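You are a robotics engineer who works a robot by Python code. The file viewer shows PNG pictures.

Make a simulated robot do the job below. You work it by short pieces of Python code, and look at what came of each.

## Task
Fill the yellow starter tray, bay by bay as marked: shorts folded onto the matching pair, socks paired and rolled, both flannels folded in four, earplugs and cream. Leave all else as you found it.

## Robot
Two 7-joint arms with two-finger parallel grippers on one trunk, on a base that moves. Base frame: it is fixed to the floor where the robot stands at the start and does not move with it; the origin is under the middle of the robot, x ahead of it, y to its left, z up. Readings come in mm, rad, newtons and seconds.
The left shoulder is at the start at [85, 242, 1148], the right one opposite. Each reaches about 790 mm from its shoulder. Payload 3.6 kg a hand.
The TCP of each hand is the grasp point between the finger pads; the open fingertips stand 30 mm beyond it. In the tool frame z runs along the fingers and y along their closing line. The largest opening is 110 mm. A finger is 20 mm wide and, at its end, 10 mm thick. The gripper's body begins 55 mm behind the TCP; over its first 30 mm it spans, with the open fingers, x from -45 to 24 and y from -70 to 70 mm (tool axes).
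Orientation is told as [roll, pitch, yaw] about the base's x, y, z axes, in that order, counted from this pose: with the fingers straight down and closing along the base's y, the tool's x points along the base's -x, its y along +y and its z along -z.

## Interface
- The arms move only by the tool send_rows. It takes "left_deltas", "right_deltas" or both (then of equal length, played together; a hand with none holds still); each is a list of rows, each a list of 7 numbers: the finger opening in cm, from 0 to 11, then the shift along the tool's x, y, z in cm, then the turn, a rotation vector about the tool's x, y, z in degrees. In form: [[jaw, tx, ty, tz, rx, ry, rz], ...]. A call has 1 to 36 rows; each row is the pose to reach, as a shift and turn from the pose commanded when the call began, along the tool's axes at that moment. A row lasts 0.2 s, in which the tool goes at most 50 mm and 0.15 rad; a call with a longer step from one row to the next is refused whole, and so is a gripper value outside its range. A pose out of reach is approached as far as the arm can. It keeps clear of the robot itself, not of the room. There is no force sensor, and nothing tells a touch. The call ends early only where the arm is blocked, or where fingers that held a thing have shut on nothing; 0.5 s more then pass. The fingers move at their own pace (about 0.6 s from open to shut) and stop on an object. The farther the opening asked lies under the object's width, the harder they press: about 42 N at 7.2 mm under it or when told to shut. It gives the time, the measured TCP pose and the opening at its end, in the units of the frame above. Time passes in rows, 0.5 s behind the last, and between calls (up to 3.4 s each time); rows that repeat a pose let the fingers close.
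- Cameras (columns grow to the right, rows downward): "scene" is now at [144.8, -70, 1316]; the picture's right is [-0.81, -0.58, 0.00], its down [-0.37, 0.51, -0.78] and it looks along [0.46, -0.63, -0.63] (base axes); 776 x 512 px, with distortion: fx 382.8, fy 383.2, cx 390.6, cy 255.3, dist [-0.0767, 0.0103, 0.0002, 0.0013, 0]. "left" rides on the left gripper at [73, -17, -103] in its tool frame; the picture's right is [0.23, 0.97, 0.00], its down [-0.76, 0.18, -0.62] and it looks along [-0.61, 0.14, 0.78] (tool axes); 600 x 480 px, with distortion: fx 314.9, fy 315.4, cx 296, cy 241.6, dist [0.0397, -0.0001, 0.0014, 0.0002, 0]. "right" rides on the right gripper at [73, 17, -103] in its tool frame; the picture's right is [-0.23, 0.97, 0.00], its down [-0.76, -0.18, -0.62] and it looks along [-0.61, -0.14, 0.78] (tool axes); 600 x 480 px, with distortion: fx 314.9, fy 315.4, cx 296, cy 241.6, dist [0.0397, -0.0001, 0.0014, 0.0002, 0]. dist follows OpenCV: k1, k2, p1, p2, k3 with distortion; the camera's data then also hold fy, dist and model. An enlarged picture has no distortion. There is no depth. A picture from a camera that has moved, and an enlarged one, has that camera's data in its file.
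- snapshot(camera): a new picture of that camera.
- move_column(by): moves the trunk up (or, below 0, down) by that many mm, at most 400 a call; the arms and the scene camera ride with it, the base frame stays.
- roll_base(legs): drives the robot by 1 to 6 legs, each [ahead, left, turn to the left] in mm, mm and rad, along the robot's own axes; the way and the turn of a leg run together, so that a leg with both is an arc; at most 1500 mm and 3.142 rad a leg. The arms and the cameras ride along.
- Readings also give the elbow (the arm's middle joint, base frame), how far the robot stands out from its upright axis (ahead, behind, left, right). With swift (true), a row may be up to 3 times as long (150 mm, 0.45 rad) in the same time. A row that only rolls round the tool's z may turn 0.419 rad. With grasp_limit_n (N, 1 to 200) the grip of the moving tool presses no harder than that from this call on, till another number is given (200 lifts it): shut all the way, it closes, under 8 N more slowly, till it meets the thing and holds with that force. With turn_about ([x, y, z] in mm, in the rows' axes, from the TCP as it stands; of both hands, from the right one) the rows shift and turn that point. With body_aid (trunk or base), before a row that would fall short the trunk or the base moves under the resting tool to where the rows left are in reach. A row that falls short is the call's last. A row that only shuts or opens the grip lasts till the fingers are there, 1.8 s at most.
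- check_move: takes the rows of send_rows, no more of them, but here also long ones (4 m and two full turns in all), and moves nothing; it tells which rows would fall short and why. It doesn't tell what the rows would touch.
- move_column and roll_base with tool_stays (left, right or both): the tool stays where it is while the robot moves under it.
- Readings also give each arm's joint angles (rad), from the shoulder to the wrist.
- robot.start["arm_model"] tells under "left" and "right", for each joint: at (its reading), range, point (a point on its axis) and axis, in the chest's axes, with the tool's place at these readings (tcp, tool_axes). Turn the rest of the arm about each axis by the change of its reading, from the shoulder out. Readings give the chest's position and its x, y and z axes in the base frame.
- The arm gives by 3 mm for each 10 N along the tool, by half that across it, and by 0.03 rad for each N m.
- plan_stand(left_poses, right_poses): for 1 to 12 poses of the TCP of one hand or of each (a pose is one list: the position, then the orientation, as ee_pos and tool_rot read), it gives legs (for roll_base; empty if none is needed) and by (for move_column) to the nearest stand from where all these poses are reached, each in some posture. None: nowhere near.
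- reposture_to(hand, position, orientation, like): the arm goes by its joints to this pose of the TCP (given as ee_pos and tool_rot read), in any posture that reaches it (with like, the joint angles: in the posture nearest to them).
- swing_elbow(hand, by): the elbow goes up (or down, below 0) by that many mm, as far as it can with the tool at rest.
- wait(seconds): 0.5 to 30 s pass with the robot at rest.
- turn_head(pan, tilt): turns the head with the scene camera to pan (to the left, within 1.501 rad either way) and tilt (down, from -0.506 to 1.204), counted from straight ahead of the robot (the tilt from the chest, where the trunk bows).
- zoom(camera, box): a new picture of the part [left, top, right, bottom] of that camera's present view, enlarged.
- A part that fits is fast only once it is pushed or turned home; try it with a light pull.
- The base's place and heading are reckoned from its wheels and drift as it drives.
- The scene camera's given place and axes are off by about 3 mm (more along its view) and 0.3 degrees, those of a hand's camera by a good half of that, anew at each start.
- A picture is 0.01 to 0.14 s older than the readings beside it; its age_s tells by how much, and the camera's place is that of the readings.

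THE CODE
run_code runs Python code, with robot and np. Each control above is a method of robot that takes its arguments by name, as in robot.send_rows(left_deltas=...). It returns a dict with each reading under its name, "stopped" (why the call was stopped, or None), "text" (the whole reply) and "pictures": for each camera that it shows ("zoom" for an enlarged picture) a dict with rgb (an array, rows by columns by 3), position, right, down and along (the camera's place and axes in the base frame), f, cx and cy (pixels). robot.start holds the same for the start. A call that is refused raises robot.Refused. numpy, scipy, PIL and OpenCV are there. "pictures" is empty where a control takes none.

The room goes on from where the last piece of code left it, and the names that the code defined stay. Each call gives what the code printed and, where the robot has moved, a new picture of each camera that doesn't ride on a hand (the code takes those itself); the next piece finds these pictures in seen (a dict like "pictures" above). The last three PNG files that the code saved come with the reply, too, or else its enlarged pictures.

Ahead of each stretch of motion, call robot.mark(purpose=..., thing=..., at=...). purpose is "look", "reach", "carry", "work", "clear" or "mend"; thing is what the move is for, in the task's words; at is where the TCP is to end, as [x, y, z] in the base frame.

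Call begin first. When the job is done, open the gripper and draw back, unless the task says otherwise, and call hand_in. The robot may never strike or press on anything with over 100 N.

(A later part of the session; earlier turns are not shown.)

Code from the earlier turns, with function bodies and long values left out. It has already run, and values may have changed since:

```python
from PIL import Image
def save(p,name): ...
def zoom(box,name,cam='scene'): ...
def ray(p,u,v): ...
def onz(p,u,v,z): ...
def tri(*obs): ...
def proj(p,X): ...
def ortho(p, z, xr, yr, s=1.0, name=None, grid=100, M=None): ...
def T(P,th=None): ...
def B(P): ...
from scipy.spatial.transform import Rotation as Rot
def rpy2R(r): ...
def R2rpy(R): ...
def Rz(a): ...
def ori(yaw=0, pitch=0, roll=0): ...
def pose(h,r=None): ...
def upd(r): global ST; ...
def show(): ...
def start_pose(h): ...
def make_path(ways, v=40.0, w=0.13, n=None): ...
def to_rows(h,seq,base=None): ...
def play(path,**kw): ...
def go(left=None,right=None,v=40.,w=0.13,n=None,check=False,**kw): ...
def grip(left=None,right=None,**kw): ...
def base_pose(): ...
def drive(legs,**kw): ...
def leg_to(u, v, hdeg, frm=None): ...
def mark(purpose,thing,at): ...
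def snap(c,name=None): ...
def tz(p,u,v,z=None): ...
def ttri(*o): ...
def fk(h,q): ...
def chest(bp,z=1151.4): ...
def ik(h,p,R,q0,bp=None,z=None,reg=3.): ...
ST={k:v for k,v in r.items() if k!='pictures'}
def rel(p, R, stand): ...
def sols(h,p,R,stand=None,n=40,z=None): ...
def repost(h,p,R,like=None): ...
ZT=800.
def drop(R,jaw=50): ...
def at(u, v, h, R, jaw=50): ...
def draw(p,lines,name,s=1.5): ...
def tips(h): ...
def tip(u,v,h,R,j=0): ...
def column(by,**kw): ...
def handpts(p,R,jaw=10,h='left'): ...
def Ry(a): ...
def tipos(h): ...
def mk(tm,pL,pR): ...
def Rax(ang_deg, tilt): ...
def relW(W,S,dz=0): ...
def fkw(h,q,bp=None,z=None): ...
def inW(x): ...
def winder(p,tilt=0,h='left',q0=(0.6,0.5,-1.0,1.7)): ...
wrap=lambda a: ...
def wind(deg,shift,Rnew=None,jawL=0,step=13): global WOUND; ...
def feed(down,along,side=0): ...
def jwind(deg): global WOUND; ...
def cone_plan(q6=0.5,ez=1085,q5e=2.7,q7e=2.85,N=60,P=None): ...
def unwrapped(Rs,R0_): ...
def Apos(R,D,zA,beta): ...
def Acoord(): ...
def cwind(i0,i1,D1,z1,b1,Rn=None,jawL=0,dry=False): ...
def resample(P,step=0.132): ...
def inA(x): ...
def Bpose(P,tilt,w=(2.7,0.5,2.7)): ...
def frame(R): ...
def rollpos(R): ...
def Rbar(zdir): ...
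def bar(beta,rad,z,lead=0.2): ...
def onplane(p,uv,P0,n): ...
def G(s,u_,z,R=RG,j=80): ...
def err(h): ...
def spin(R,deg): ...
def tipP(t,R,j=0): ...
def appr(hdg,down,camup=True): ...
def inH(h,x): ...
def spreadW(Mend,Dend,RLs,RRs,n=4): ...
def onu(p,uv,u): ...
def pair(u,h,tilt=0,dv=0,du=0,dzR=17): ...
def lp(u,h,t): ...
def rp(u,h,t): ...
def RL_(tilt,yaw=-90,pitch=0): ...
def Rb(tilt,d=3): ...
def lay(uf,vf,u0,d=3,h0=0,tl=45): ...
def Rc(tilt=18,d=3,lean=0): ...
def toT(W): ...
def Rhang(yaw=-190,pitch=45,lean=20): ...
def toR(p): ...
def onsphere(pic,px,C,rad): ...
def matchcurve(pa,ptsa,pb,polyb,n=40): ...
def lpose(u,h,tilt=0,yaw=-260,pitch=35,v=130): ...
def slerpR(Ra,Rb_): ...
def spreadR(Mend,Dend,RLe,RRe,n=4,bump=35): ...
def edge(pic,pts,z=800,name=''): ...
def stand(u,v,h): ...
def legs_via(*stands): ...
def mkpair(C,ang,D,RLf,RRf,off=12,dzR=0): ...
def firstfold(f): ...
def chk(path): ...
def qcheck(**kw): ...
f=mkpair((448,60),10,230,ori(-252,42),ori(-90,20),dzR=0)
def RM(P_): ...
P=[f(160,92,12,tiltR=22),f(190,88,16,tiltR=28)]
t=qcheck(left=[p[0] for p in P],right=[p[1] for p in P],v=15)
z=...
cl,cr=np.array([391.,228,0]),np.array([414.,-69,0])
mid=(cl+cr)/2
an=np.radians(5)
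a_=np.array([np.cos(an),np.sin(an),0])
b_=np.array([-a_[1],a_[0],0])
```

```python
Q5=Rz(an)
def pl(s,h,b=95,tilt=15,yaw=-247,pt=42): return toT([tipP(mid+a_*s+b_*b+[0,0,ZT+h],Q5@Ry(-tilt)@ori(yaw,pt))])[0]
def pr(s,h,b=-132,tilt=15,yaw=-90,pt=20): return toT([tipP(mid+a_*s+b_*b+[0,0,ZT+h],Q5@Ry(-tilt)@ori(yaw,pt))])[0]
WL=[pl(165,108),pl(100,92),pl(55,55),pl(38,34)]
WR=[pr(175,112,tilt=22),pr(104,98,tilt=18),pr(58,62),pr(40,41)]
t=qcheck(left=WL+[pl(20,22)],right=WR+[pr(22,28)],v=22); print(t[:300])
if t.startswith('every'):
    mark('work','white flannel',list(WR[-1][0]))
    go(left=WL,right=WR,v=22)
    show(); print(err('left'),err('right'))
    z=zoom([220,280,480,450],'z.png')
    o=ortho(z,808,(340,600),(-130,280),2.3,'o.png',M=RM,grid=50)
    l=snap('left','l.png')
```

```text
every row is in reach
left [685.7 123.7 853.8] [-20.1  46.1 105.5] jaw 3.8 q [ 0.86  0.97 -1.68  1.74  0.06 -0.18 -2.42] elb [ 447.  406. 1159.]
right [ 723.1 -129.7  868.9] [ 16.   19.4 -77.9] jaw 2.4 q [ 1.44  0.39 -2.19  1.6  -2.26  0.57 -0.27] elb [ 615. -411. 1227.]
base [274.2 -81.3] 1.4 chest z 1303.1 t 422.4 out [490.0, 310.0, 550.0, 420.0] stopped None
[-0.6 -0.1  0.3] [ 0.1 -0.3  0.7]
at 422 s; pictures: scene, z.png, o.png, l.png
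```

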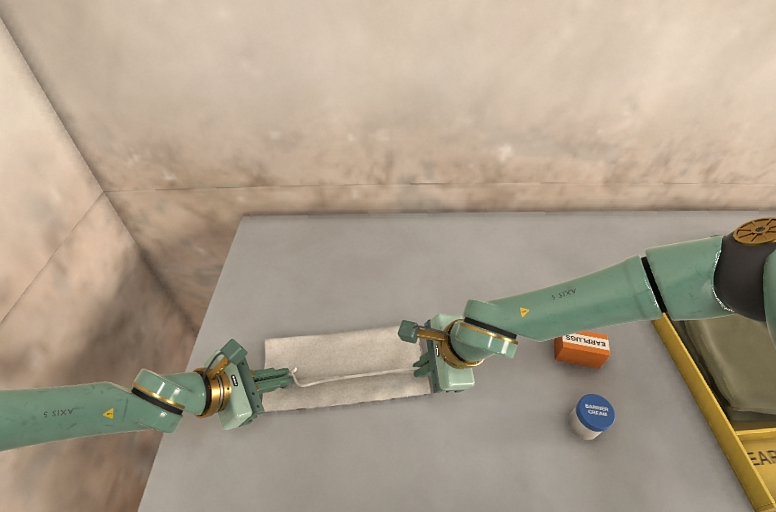

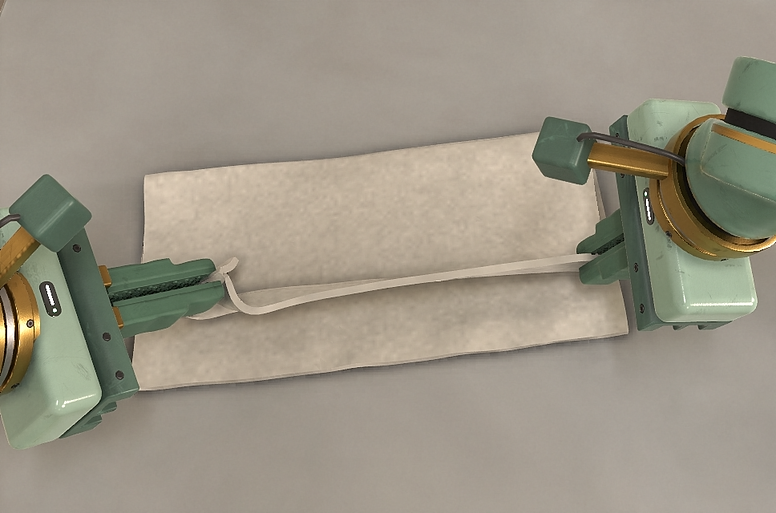

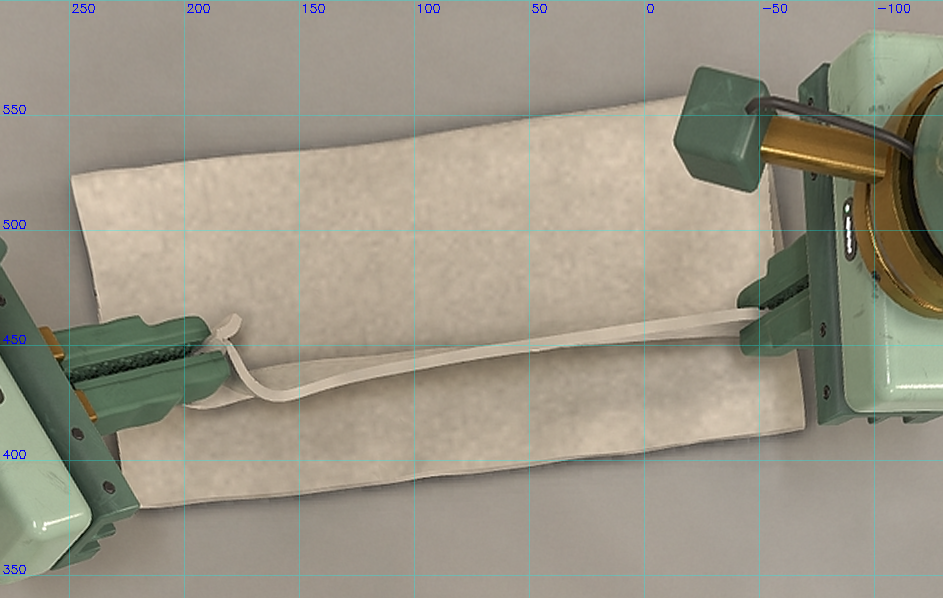

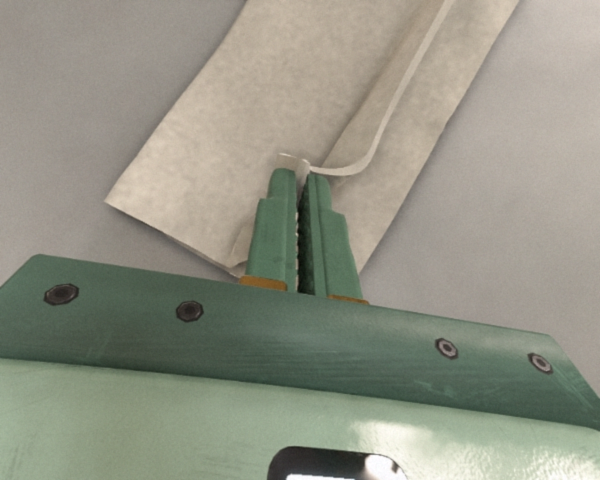

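```python
WL0=[pl(26,24,tilt=20)];WR0=[pr(26,30,tilt=16)]
def J(w,j): return (w[0],w[1],j)
WL1=[J(pl(16,34,b=108,tilt=20),24),J(pl(8,70,b=135,tilt=15,yaw=-238,pt=34),24),J(pl(50,135,b=140,tilt=5,yaw=-210,pt=15),35)]
WR1=[J(pr(6,34,b=-135,tilt=15),22),J(pr(-10,62,b=-145,tilt=12),22),J(pr(0,125,b=-150,tilt=8,yaw=-115),35)]
t=qcheck(left=WL0+WL1,right=WR0+WR1,v=25); print(t[:300])
if t.startswith('every'):
    go(left=WL0,right=WR0,v=12)
    mark('clear','white flannel',list(WR1[-1][0]))
    grip(left=24,right=22)
    go(left=WL1,right=WR1,v=25)
    show(); print([x for x in ST['text'].split('\n') if 'reach' in x])
    z=zoom([220,280,480,450],'z.png')
    o=ortho(z,808,(340,600),(-130,280),2.3,'o.png',M=RM,grid=50)
    l=snap('left','l.png')
```

```text
every row is in reach
left [699.3 155.4 963.6] [ -2.8  19.1 155.7] jaw 34.6 q [ 1.15  0.97 -1.53  2.04  1.28 -1.36 -2.01] elb [ 483.  408. 1209.]
right [ 684.4 -151.6  952. ] [   8.    23.4 -105.5] jaw 33.6 q [ 1.51  0.61 -2.04  1.99 -2.47  0.92  0.18] elb [ 596. -472. 1255.]
base [274.2 -81.3] 1.4 chest z 1303.1 t 426.5 out [480.0, 310.0, 550.0, 470.0] stopped None
[]
at 426 s; pictures: scene, z.png, o.png, l.png
```

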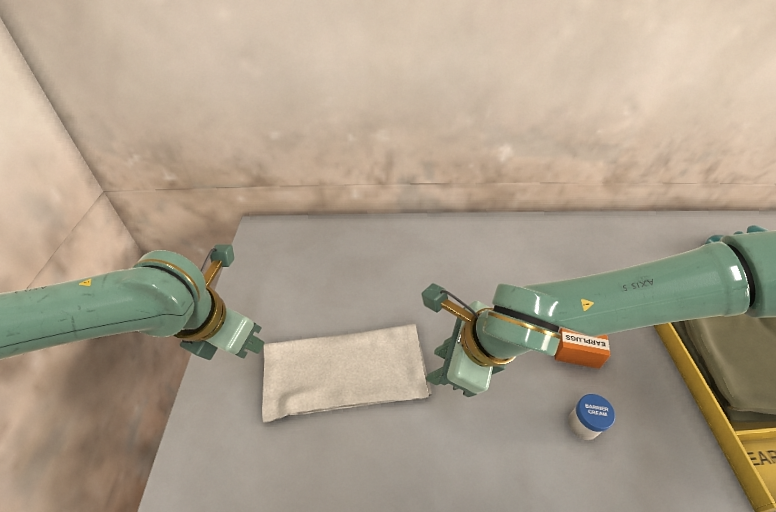

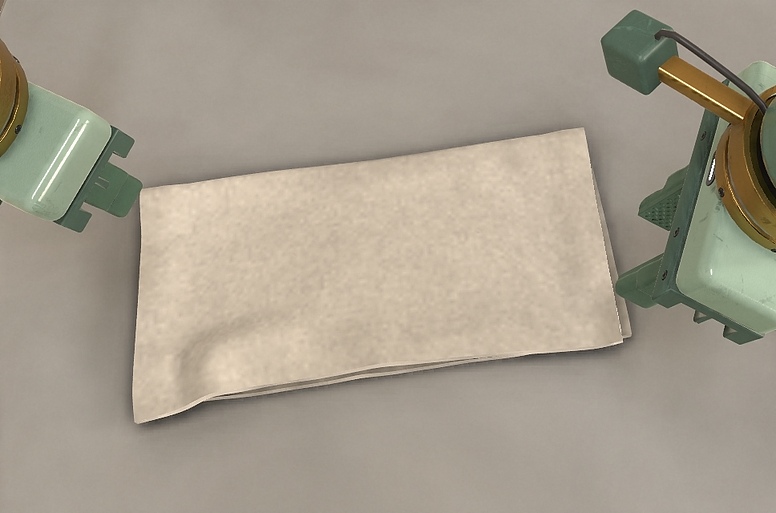

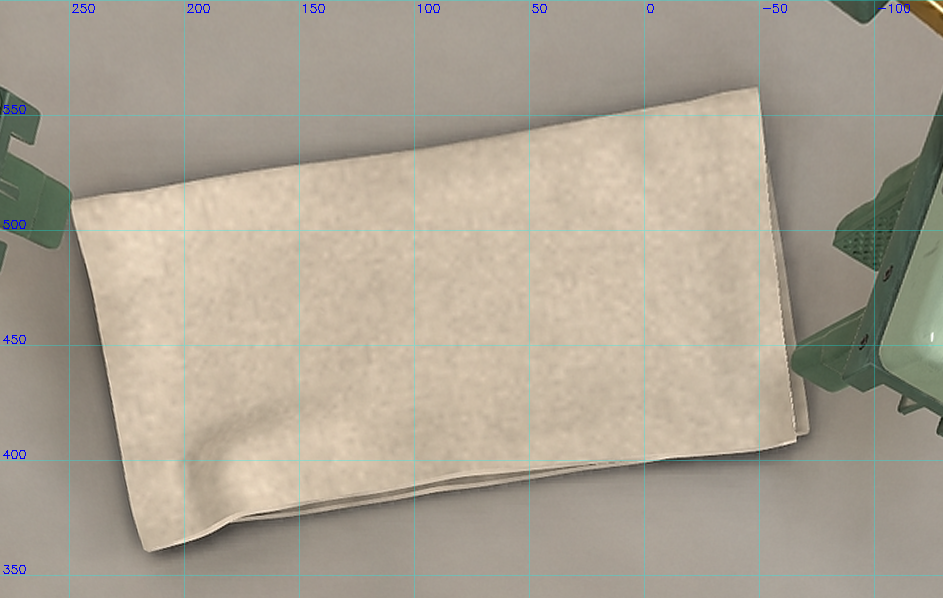

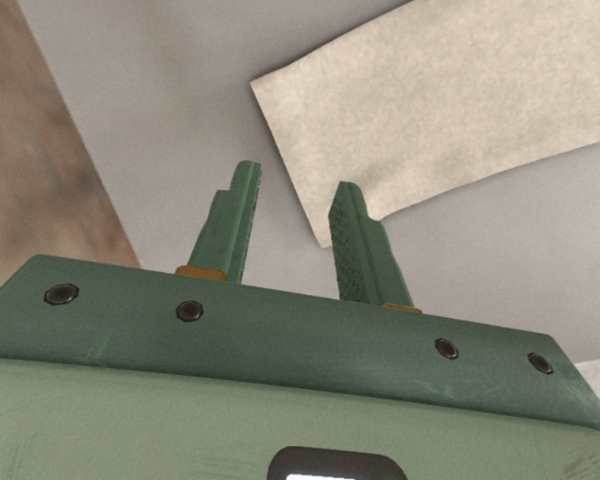

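```python
def Rx_(d): return Rot.from_euler('x',d,degrees=True).as_matrix()
def endframe(near,far,ang):
    # near, far: corners in the robot frame now -> frame in table coordinates
    u,v,th=base_pose(); O=Rz(th)@np.array([(near[0]+far[0])/2,(near[1]+far[1])/2,0])+[u,v,0]
    return O,Rz(th+np.radians(ang))
EO,EQ=endframe((409,-68),(561,-49),8)
def eP(a,b,h,pitch,lean=8,jaw=48,low=True):
    R=EQ@Rx_(lean)@ori(-180,pitch); p=EO+EQ@[a,b,0]
    return tip(p[0],p[1],h,R,jaw) if not low else at(p[0],p[1],h,R,jaw)
u0,v0,th0=base_pose()
for S_ in [(u0,v0,np.degrees(th0)),(u0-14,v0+10,np.degrees(th0)-20),(u0-14,v0-30,np.degrees(th0)-20)]:
    WL=relW([eP(52,12,70,0),eP(52,12,0,0)],S_); WR=relW([eP(-52,12,70,26),eP(-52,12,0,26)],S_)
    print(np.round(S_), qcheck(left=WL,right=WR,v=40)[:420])
```

```text
[274. -81.   1.] left hand would fall short: row 11, 12, 13, 14 (row 11: joint 2 at its end (1 is at the shoulder); short by 12.0 mm and 0.07 rad; the last pose is in reach with the trunk moved by -200.0 mm; with body_aid the robot looks for a place from which the rows are in reach)
right hand would fall short: row 13, 14 (row 13: joint 5 at its end (1 is at the shoulder); short by 9.0 mm and 0.0 rad; another posture of the arm reach
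[260. -71. -19.] every row is in reach
[ 260. -111.  -19.] every row is in reach
at 426 s; pictures: scene
```

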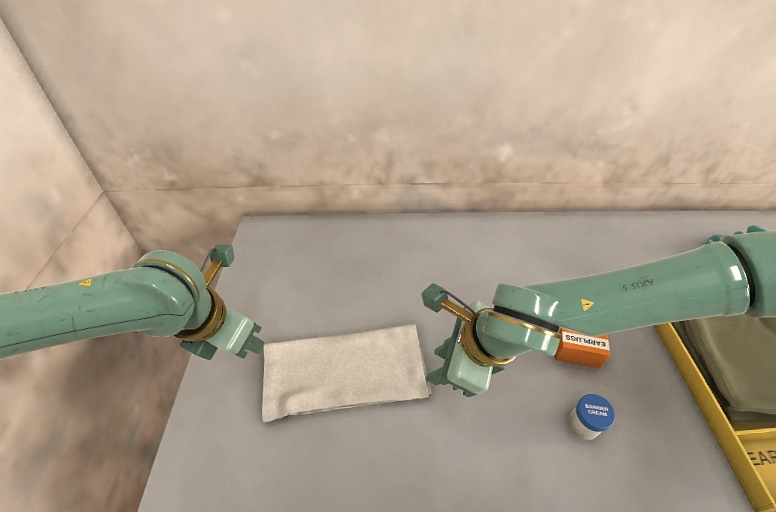

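```python
def zpair(O,Q,s,h,tilt,D=104,pL=-14,pR=22,ds=0,db=0,dzR=6,tiltR=None):
    tr=tilt if tiltR is None else tiltR
    return (tipP(O+Q@[s+ds,D/2+db,0]+[0,0,ZT+h],Q@Ry(-tilt)@ori(-90,pL)),tipP(O+Q@[s-ds,-D/2+db,0]+[0,0,ZT+h+dzR],Q@Ry(-tr)@ori(-90,pR)))
def zlay(O,Q):
    return [zpair(O,Q,*x) for x in [(-110,375,20),(-100,295,20),(-62,252,22),(-25,215,25),(30,165,30),(85,118,35),(45,108,35),(0,75,35),(-36,42,35)]]
Ob=np.array([852.,-1118,0]);Qb=np.eye(3)
for S_ in [(275,-915,-22),(275,-935,-22),(278,-935,-16),(275,-915,-28)]:
    P=zlay(Ob,Qb)
    WL=relW([p[0] for p in P],S_);WR=relW([p[1] for p in P],S_)
    pre=[eP(52,12,70,0)],[eP(-52,12,70,26)]
    S1_=(u0-14,v0,np.degrees(th0)-20)
    t=qcheck(left=relW(pre[0],S1_)+WL,right=relW(pre[1],S1_)+WR,v=45)
    print(S_,t[:500])
```

```text
(275, -915, -22) right hand would fall short: row 29, 30 (row 29: the arm is stretched; short by 13.0 mm and 0.017 rad; another posture of the arm reaches the last pose; with body_aid the robot looks for a place from which the rows are in reach)
(275, -935, -22) right hand would fall short: row 29, 30 (row 29: the arm is stretched; short by 9.0 mm and 0.017 rad; another posture of the arm reaches the last pose; with body_aid the robot looks for a place from which the rows are in reach)
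(278, -935, -16) right hand would fall short: row 29 (row 29: the arm is stretched; short by 6.0 mm and 0.0 rad; another posture of the arm reaches the last pose; with body_aid the robot looks for a place from which the rows are in reach)
(275, -915, -28) right hand would fall short: row 30, 31, 32, 33 (row 30: the arm is stretched; short by 46.0 mm and 0.052 rad; another posture of the arm reaches the last pose; with body_aid the robot looks for a place from which the rows are in reach)
at 426 s; pictures: scene
```

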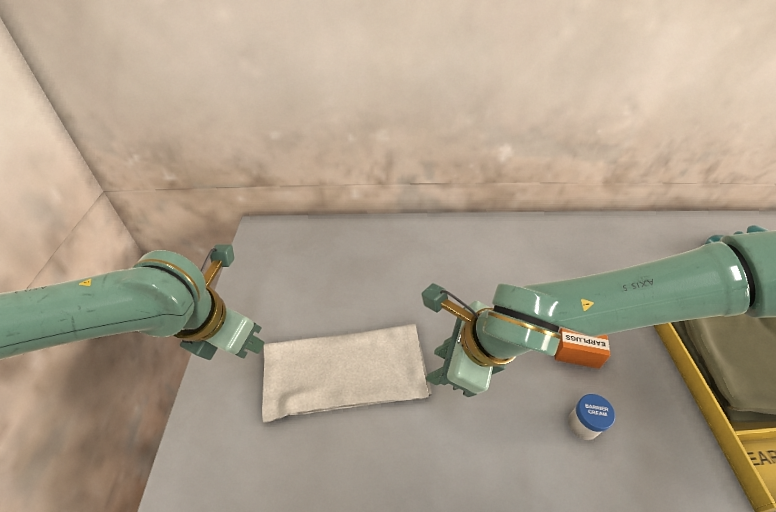

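```python
mark('reach','white flannel',list(eP(-52,12,0,26)[0]))
L_=legs_via((u0-14,v0-10,np.degrees(th0)-20)); print(L_)
drive(L_)
show()
z=zoom([120,280,400,470],'z.png')
def EM(P_): return B(np.asarray(P_)@EQ.T+EO)
o=ortho(z,808,(-110,110),(-50,330),2.3,'o.png',M=EM,grid=50)
```

```text
[[-12.416952289241147, -12.0350843044119, -0.3490658503988659]]
left [739.3  -9.  963.2] [ -2.9  19.2 136. ] jaw 34.6 q [ 1.14  0.97 -1.53  2.05  1.28 -1.36 -2.01] elb [ 619.  301. 1209.]
right [ 623.  -293.9  951.8] [   8.    23.4 -125. ] jaw 33.6 q [ 1.51  0.61 -2.04  1.99 -2.47  0.92  0.18] elb [ 432. -567. 1255.]
base [260.3 -90.3] -17.9 chest z 1302.9 t 428.0 out [480.0, 300.0, 550.0, 470.0] stopped None
at 428 s; pictures: scene, z.png, o.png
```

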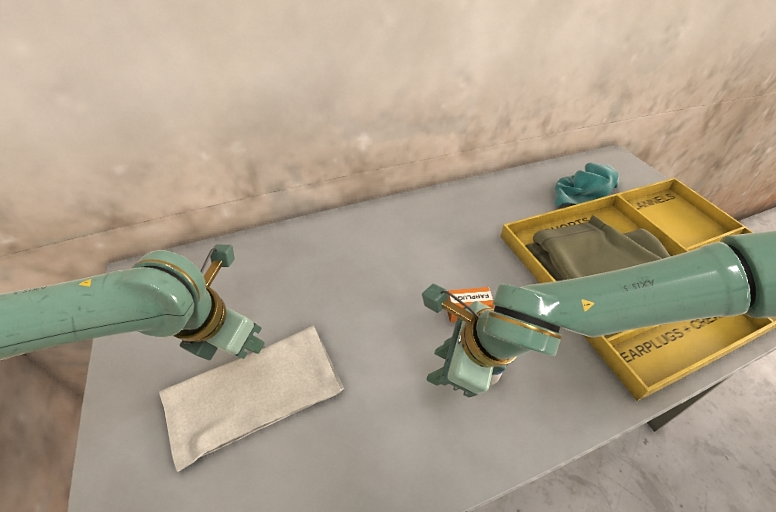

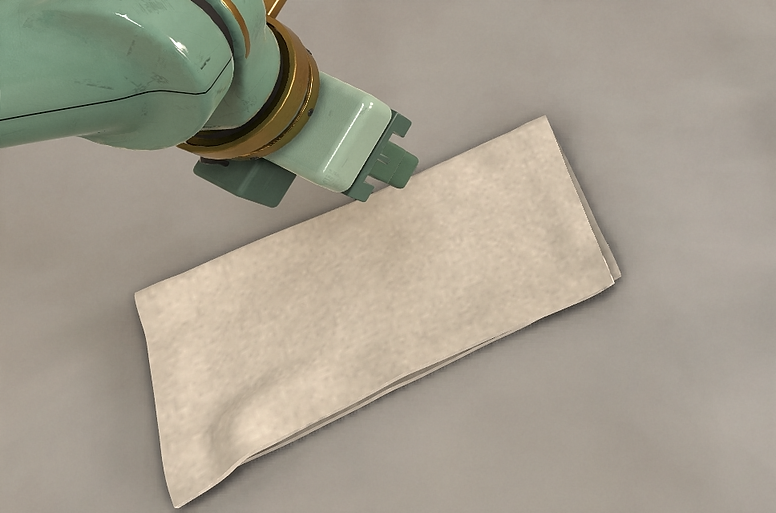

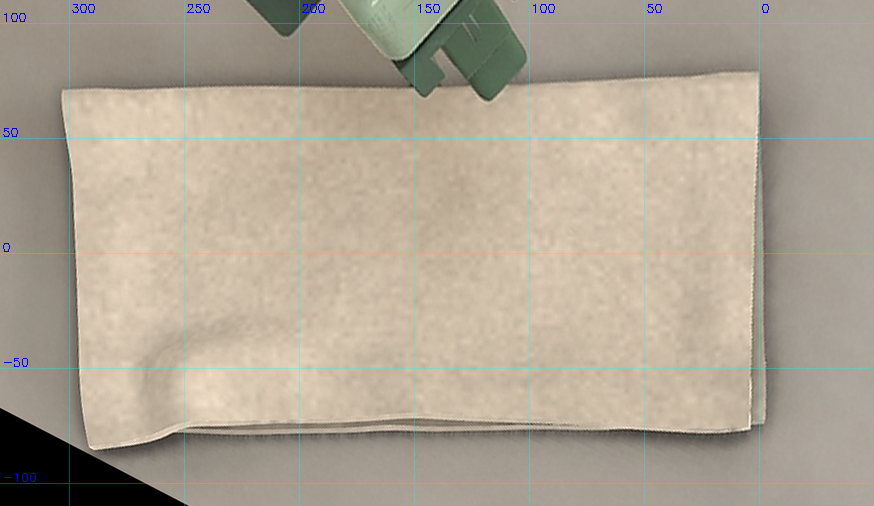

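```python
WL=[eP(60,40,95,4,4,44),eP(53,12,35,0)];WR=[eP(-70,-50,100,25,4,44),eP(-51,12,42,26)]
t=qcheck(left=WL+[eP(53,12,0,0)],right=WR+[eP(-51,12,5,26)]); print(t[:400])
if t.startswith('every'):
    go(left=WL,right=WR)
    show(); print([x for x in ST['text'].split('\n') if 'reach' in x])
    l=snap('left','l.png');r=snap('right','r.png')
    o1=ortho(l,807,(-110,110),(-70,110),2.5,None,M=EM,grid=25);o2=ortho(r,807,(-110,110),(-70,110),2.5,None,M=EM,grid=25)
    Image.fromarray(np.hstack([o1,o2])).save('o.png')
```

```text
every row is in reach
left [ 811.3 -110.9  869.7] [-8.000e+00 -1.000e-01 -1.705e+02] jaw 46.5 q [ 1.17  0.22 -1.54  0.89  1.69 -1.63 -1.45] elb [ 652.   79. 1163.]
right [ 695.7 -130.1  877.6] [  -8.9   25.6 -174.6] jaw 48.6 q [ 1.12  0.06 -1.79  1.41 -2.74  1.11  0.92] elb [ 488. -407. 1144.]
base [260.4 -90.4] -17.9 chest z 1303.0 t 430.9 out [620.0, 300.0, 350.0, 300.0] stopped None
[]
at 431 s; pictures: scene, l.png, r.png, o.png
```

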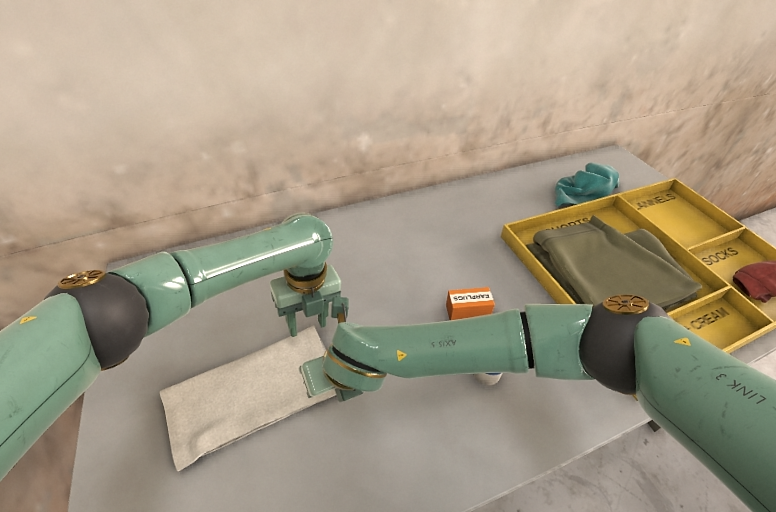

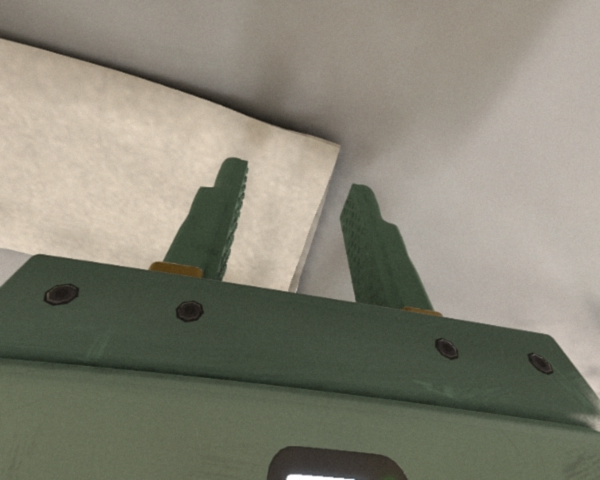

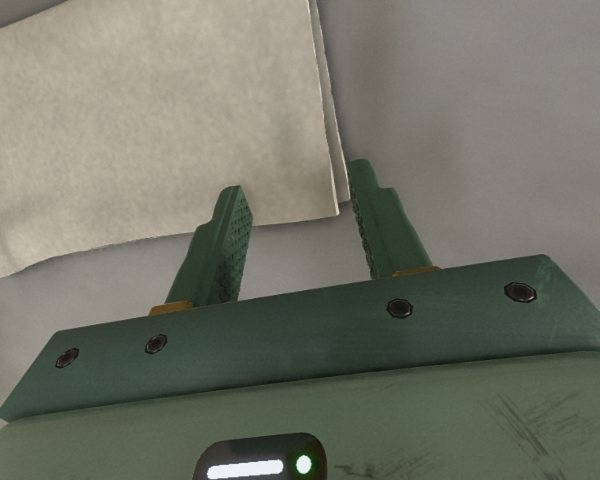

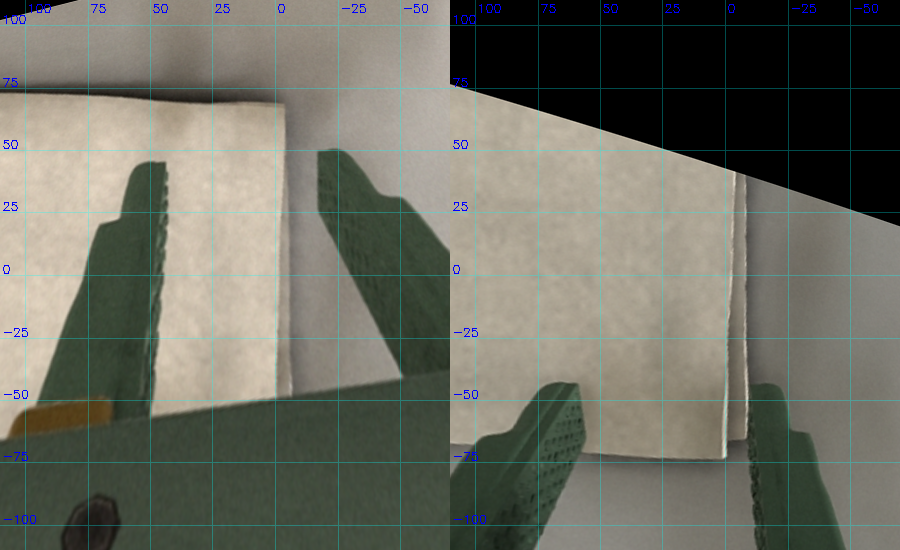

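```python
go(left=[eP(52,12,10,0),eP(52,12,1,0)],right=[eP(-48,8,18,26),eP(-48,8,8,26)],v=14)
print(err('left'),err('right'))
l=snap('left','l.png');r=snap('right','r.png')
```

```text
[0.4 0.6 0.4] [-0.2  0.   0.2]
at 432 s; pictures: scene, l.png, r.png
```

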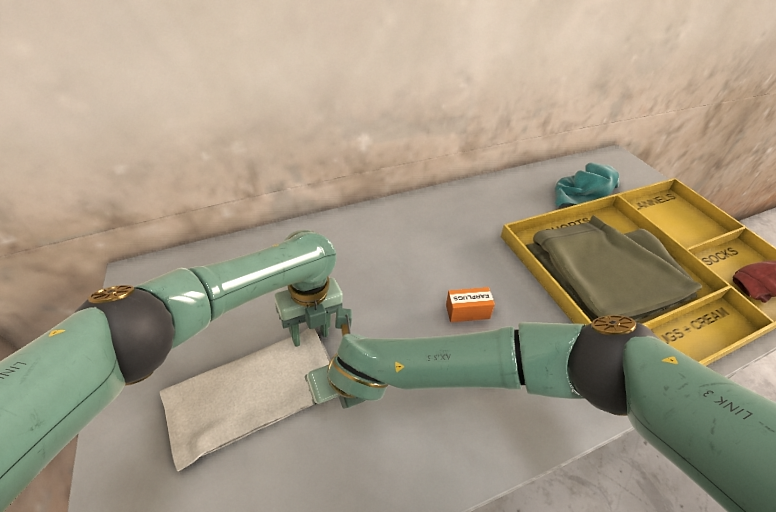

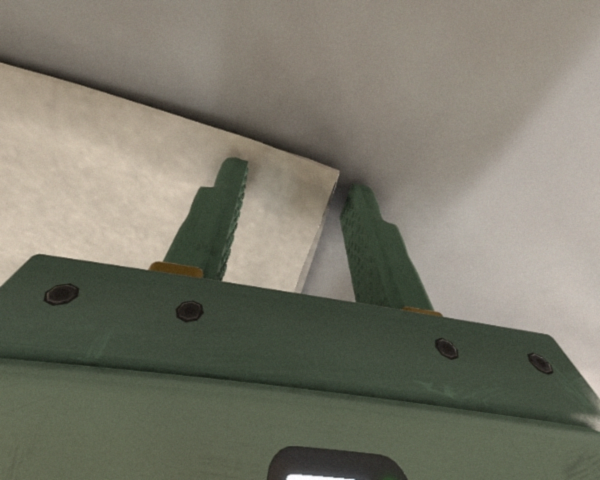

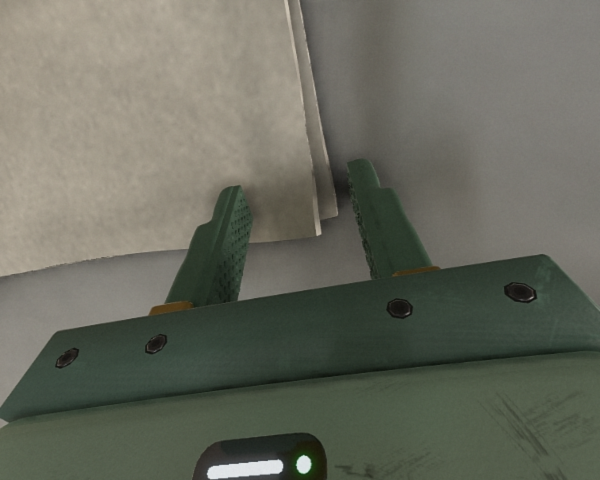

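```python
go(left=[eP(52,12,-3,0)],right=[eP(-48,8,3,26)],v=14)
print(err('left'),err('right'))
```

```text
[-0.9  0.4  2.8] [-0.5  0.1  4.9]
at 433 s; pictures: scene
```

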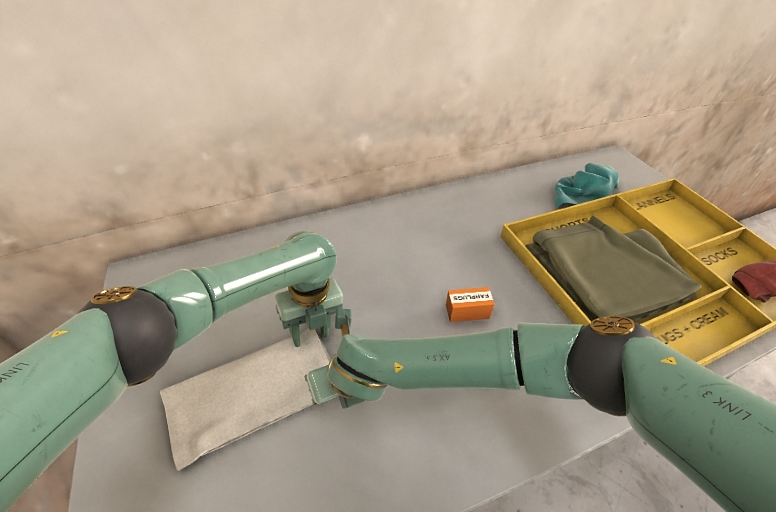

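```python
pL_,RL0=start_pose('left');pR_,RR0=start_pose('right')
print(RL0[:,1],RR0[:,1])
steps=[(38,5),(28,10),(18,15),(6,19)]
WL=[(pL_-RL0[:,1]*s,RL0,j) for j,s in steps];WR=[(pR_-RR0[:,1]*s+[0,0,2],RR0,j) for j,s in steps]
mark('work','white flannel',list(WR[-1][0]))
go(left=WL,right=WR,n=4)
grip(left=0,right=0)
show();print(err('left'),err('right'))
l=snap('left','l.png');r=snap('right','r.png')
```

```text
[ 0.16228883 -0.97687931 -0.1391731 ] [ 0.16228883 -0.97687931 -0.1391731 ]
STOPPED stopped in row 4 (right hand): the held thing left the tool; the commanded pose is now the measured one
left [806.5 -93.5 835.9] [-7.900e+00 -1.000e-01 -1.708e+02] jaw 7.7 q [ 1.1   0.23 -1.53  0.85  1.62 -1.54 -1.52] elb [ 644.   85. 1146.]
right [ 696.8 -115.2  844.6] [  -8.9   26.  -174.5] jaw 4.5 q [ 1.04 -0.01 -1.79  1.27 -2.76  1.04  0.91] elb [ 480. -382. 1124.]
base [260.4 -90.4] -17.9 chest z 1302.9 t 439.8 out [610.0, 300.0, 350.0, 300.0] stopped None
None None
at 440 s; pictures: scene, l.png, r.png
```

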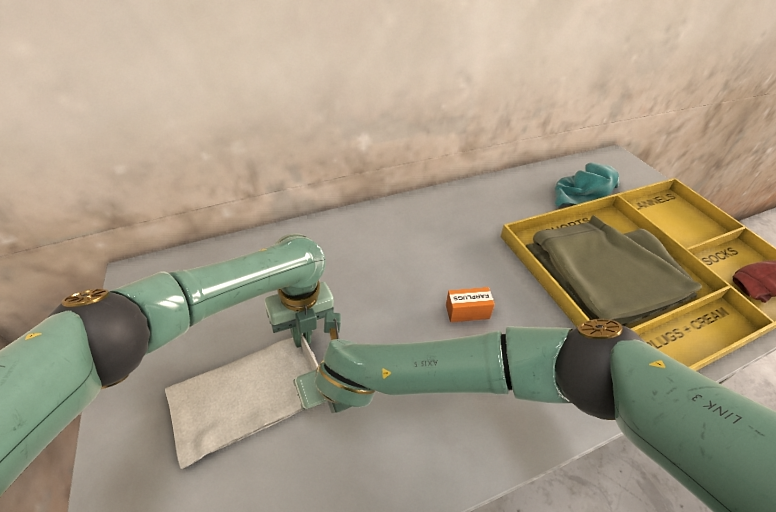

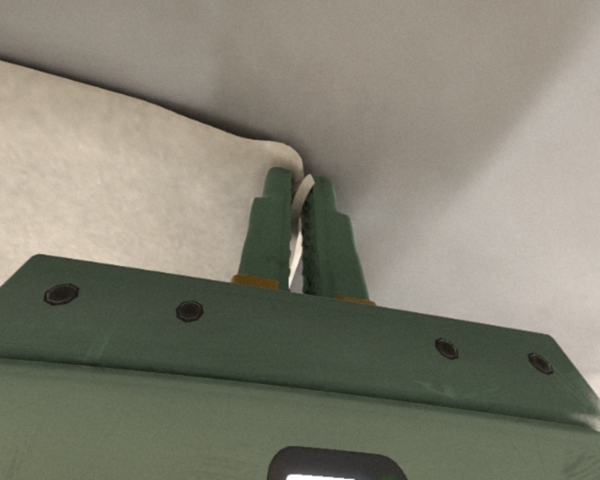

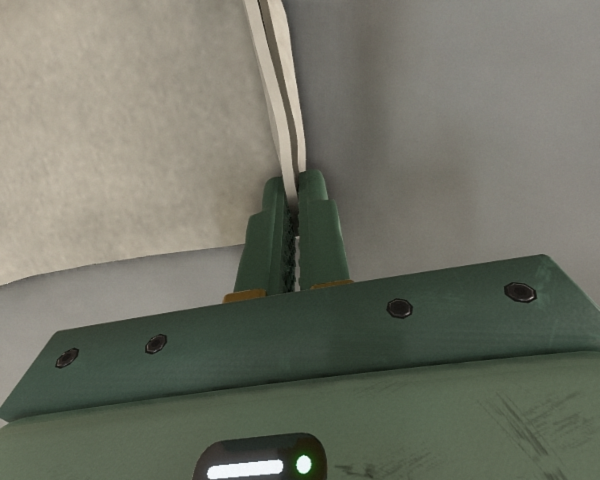

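```python
r1=zoom([220,110,370,230],'r1.png','right'); l1=zoom([230,120,380,240],'l1.png','left'); z=zoom([280,315,350,385],'z.png')
```

```text
at 440 s; pictures: r1.png, l1.png, z.png
```

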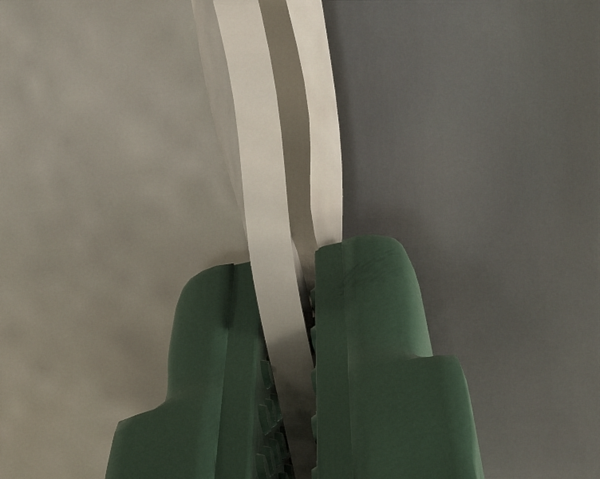

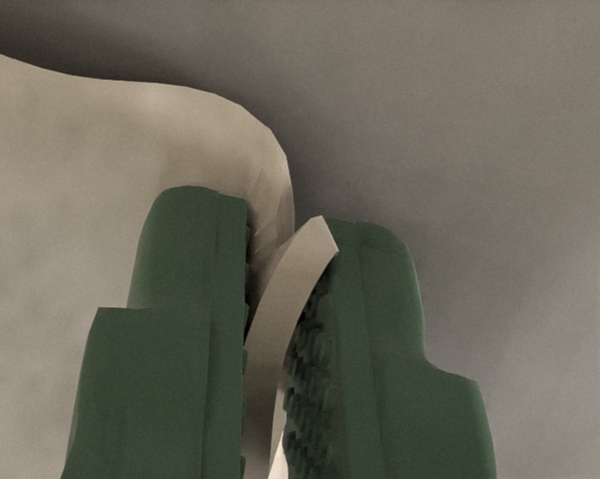

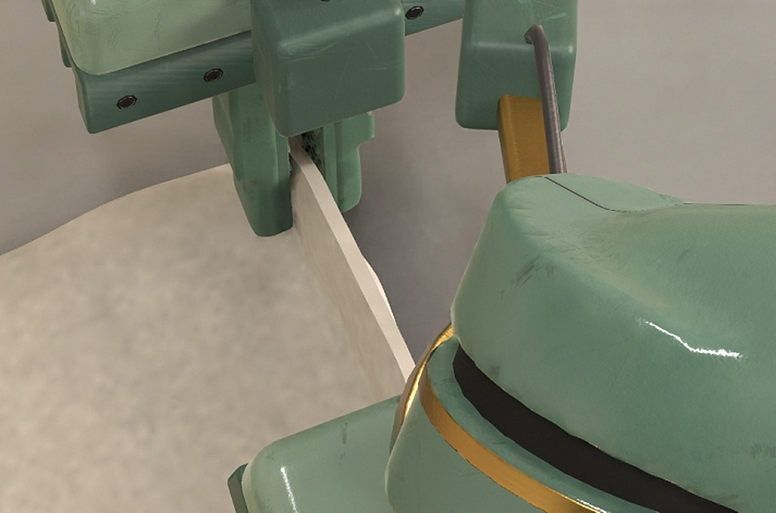

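```python
tl,tr=tipos('left'),tipos('right'); print(EQ.T@(tl-EO),EQ.T@(tr-EO))
RL0=start_pose('left')[1];RR0=start_pose('right')[1]
d1=EQ@[0,12,30];d2=EQ@[-4,40,85]
WL=[tipP(tl+d1,RL0),tipP(tl+d2,EQ@Rx_(4)@ori(-178,-2))];WR=[tipP(tr+d1,RR0),tipP(tr+d2,EQ@Rx_(4)@ori(-178,26))]
t=qcheck(left=WL,right=WR); print(t[:300])
if t.startswith('every'):
    mark('carry','white flannel',list(WR[-1][0]))
    go(left=WL,right=WR,v=20)
    show();print(err('left'),err('right'))
    r1=zoom([170,60,420,260],'r1.png','right'); l1=zoom([180,70,430,270],'l1.png','left'); z=zoom([220,280,380,420],'z.png')
```

```text
[ 50.92197166  30.21592097 806.18526637] [-47.49191609  26.39187034 817.96221989]
every row is in reach
left [796.2 -52.5 920.9] [  -4.    -1.7 -168.6] jaw 7.3 q [ 1.2   0.55 -1.5   1.35  1.77 -1.7  -1.29] elb [ 662.  177. 1185.]
right [686.2 -75.1 929.5] [  -4.7   26.1 -170.9] jaw 4.5 q [ 1.31 -0.11 -1.89  1.45 -2.66  1.24  1.01] elb [ 520. -363. 1195.]
base [260.4 -90.4] -17.9 chest z 1302.8 t 441.5 out [580.0, 300.0, 450.0, 300.0] stopped None
[-0.5  0.1 -0.2] [-0.  -0.1 -0.3]
at 442 s; pictures: scene, r1.png, l1.png, z.png
```

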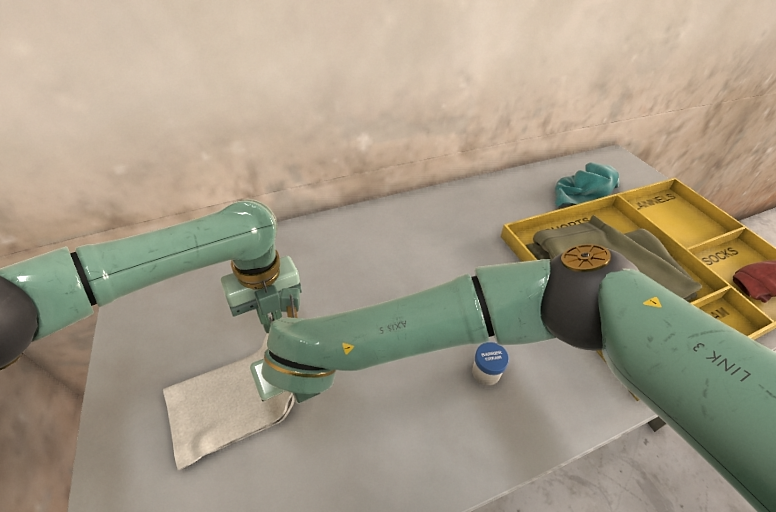

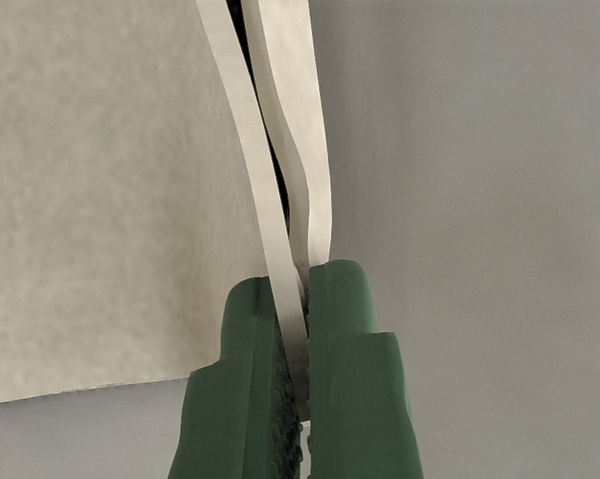

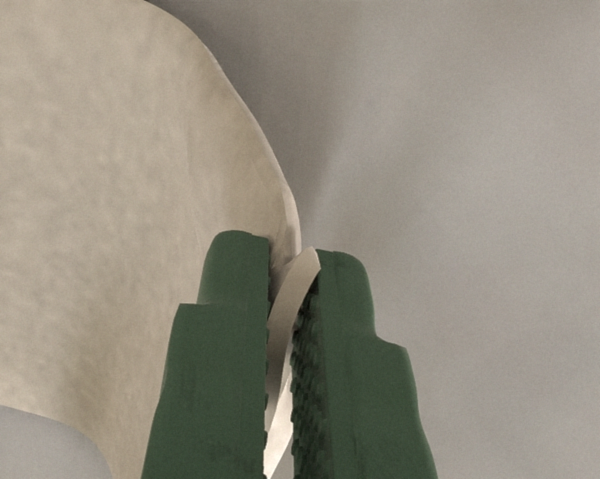

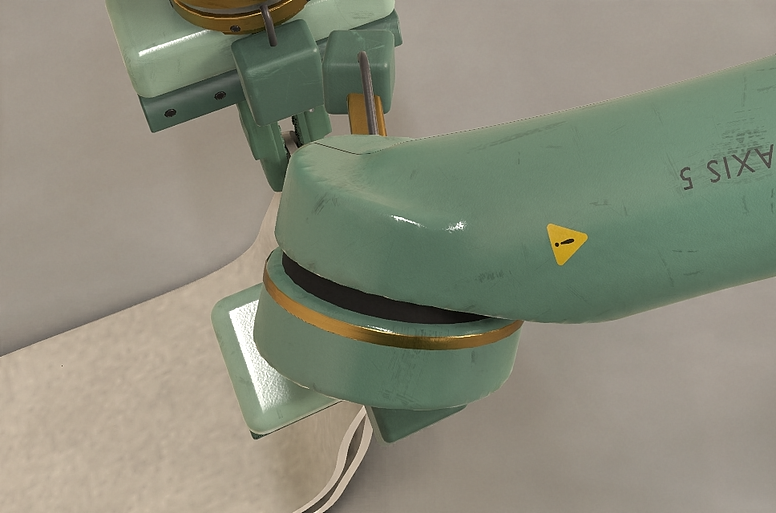

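```python
u1,v1,th1=base_pose()
def zp(Mxy,h,angdeg,tilt,pL,pR,D=97,dzR=10,tiltR=None):
    return zpair(np.array([Mxy[0],Mxy[1],0.]),Rz(np.radians(angdeg)),0,h,tilt,D=D,pL=pL,pR=pR,ds=-1,dzR=dzR,tiltR=tiltR)
a0=np.degrees(np.arctan2(EQ[1,0],EQ[0,0]))-90
Mf=Rz(th1)@[498,-20,0]+[u1,v1,0]
P=[zp((EO+EQ@[-5,125,0])[:2],185,a0+12,0,-5,25),zp((EO+EQ@[-10,110,0])[:2],290,a0+35,5,-9,24),zp((Mf[:2]+(EO+EQ@[-10,110,0])[:2])/2,355,a0+60,12,-12,23),zp(Mf[:2],375,np.degrees(th1)+18,20,-14,22)]
print(np.round([p[0][0] for p in P]))
t=qcheck(left=[p[0] for p in P],right=[p[1] for p in P],v=28); print(t[:400])
if t.startswith('every'):
    go(left=[p[0] for p in P],right=[p[1] for p in P],v=28)
    show();print(err('left'),err('right'))
    z=zoom([280,150,520,390],'z.png')
```

```text
[[ 782.   14. 1015.]
 [ 768.   19. 1120.]
 [ 743.  -88. 1184.]
 [ 717. -207. 1202.]]
every row is in reach
left [ 716.9 -205.9 1201.6] [ 20.7 -13.1 -95.1] jaw 7.0 q [ 1.85  0.41 -1.58  1.87  1.9  -1.69  0.7 ] elb [ 682.  128. 1366.]
right [ 720.2 -322.  1211.2] [ 21.1  20.4 -82.3] jaw 4.2 q [ 1.84  0.62 -1.62  1.69 -1.7   1.32 -1.28] elb [ 430. -567. 1357.]
base [260.4 -90.4] -17.9 chest z 1303.7 t 446.0 out [560.0, 300.0, 400.0, 470.0] stopped None
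[-0.1  1.1 -0.8] [0.6 0.6 0.1]
at 447 s; pictures: scene, z.png
```

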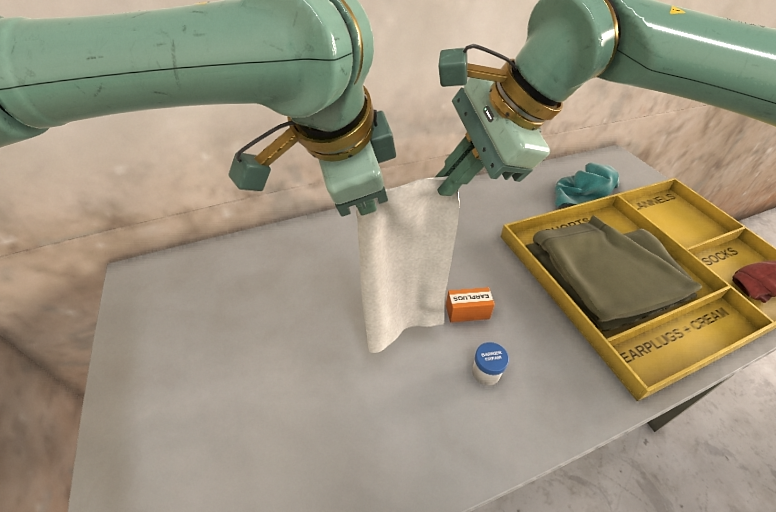

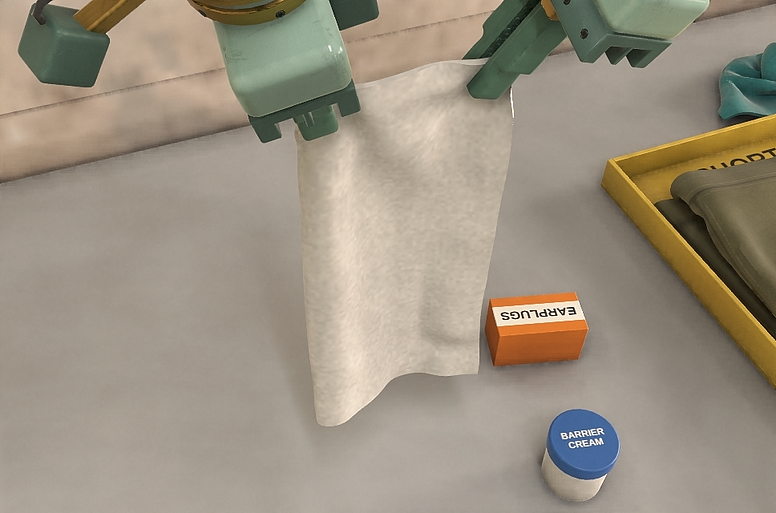

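```python
z=zoom([385,280,465,350],'z.png'); r=snap('right','r.png'); l=snap('left','l.png')
```

```text
at 448 s; pictures: z.png, r.png, l.png
```

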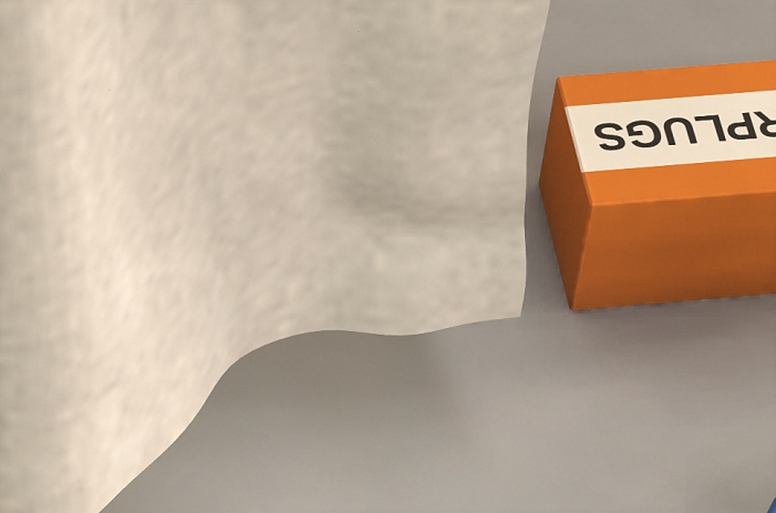

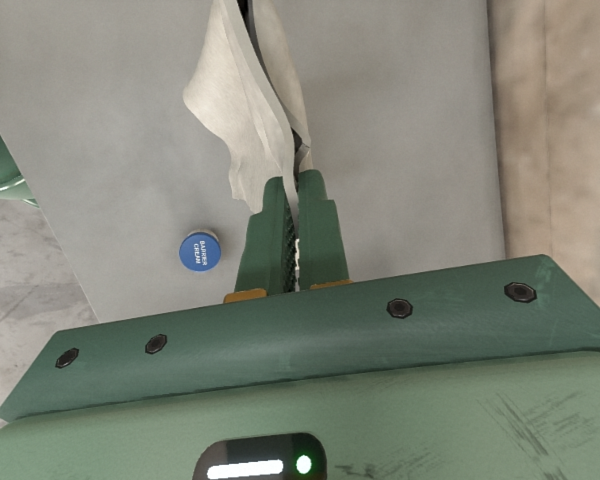

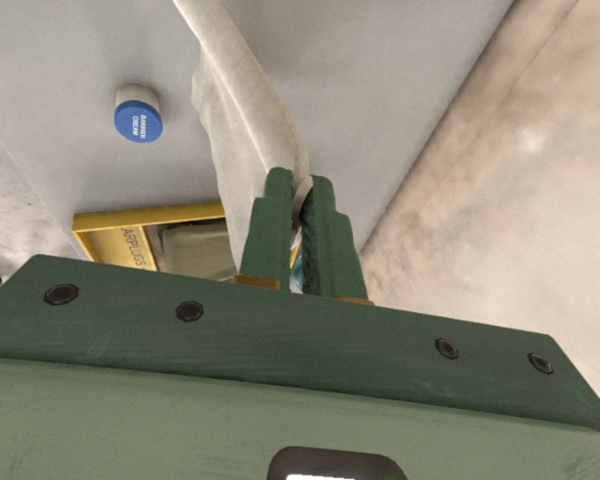

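```python
s=seen['scene']
edge(s,[(108,263),(619,146)],name='far edge')
edge(s,[(68,511),(108,263)],name='left edge')
edge(s,[(468,511),(740,367)],name='near edge')
edge(s,[(640,399),(502,227)],843,name='tray left')
edge(s,[(502,227),(676,179)],843,name='tray far')
print(base_pose())
```

```text
far edge [[1176.0, 346.0], [1245.0, -1245.0]] hdg -87.5
left edge [[617.0, 318.0], [1176.0, 346.0]] hdg 2.9
near edge [[445.0, -272.0], [481.0, -888.0]] hdg -86.7
tray left [[492.0, -611.0], [954.0, -601.0]] hdg 1.2
tray far [[954.0, -601.0], [985.0, -1209.0]] hdg -87.1
(np.float64(260.38020747283366), np.float64(-90.42166530430687), -0.313)
at 448 s; pictures: none, as the robot has not moved
```

```python
L_=legs_via((295,-945,np.degrees(base_pose()[2]))); print(L_)
assert abs(L_[0][2])<0.01
mark('carry','white flannel',[760,-1160,1200])
drive(L_)
show()
S22=snap('scene','s.png')
z=zoom([230,190,590,470],'z.png')
o=ortho(z,843,(500,1050),(-1300,-850),1.8,'o.png',M=B,grid=50)
```

```text
[[296.07461471985886, -802.3979578017228, 0.0]]
left [  753.2 -1047.2  1201.8] [ 20.7 -13.2 -94.4] jaw 7.0 q [ 1.85  0.4  -1.59  1.87  1.9  -1.69  0.7 ] elb [ 717. -714. 1366.]
right [  756.7 -1163.8  1210.4] [ 21.5  20.6 -81.8] jaw 4.2 q [ 1.84  0.63 -1.62  1.69 -1.7   1.31 -1.27] elb [  467. -1411.  1356.]
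base [ 291.8 -938.3] -17.4 chest z 1303.5 t 452.4 out [560.0, 320.0, 400.0, 470.0] stopped None
at 454 s; pictures: scene, s.png, z.png, o.png
```

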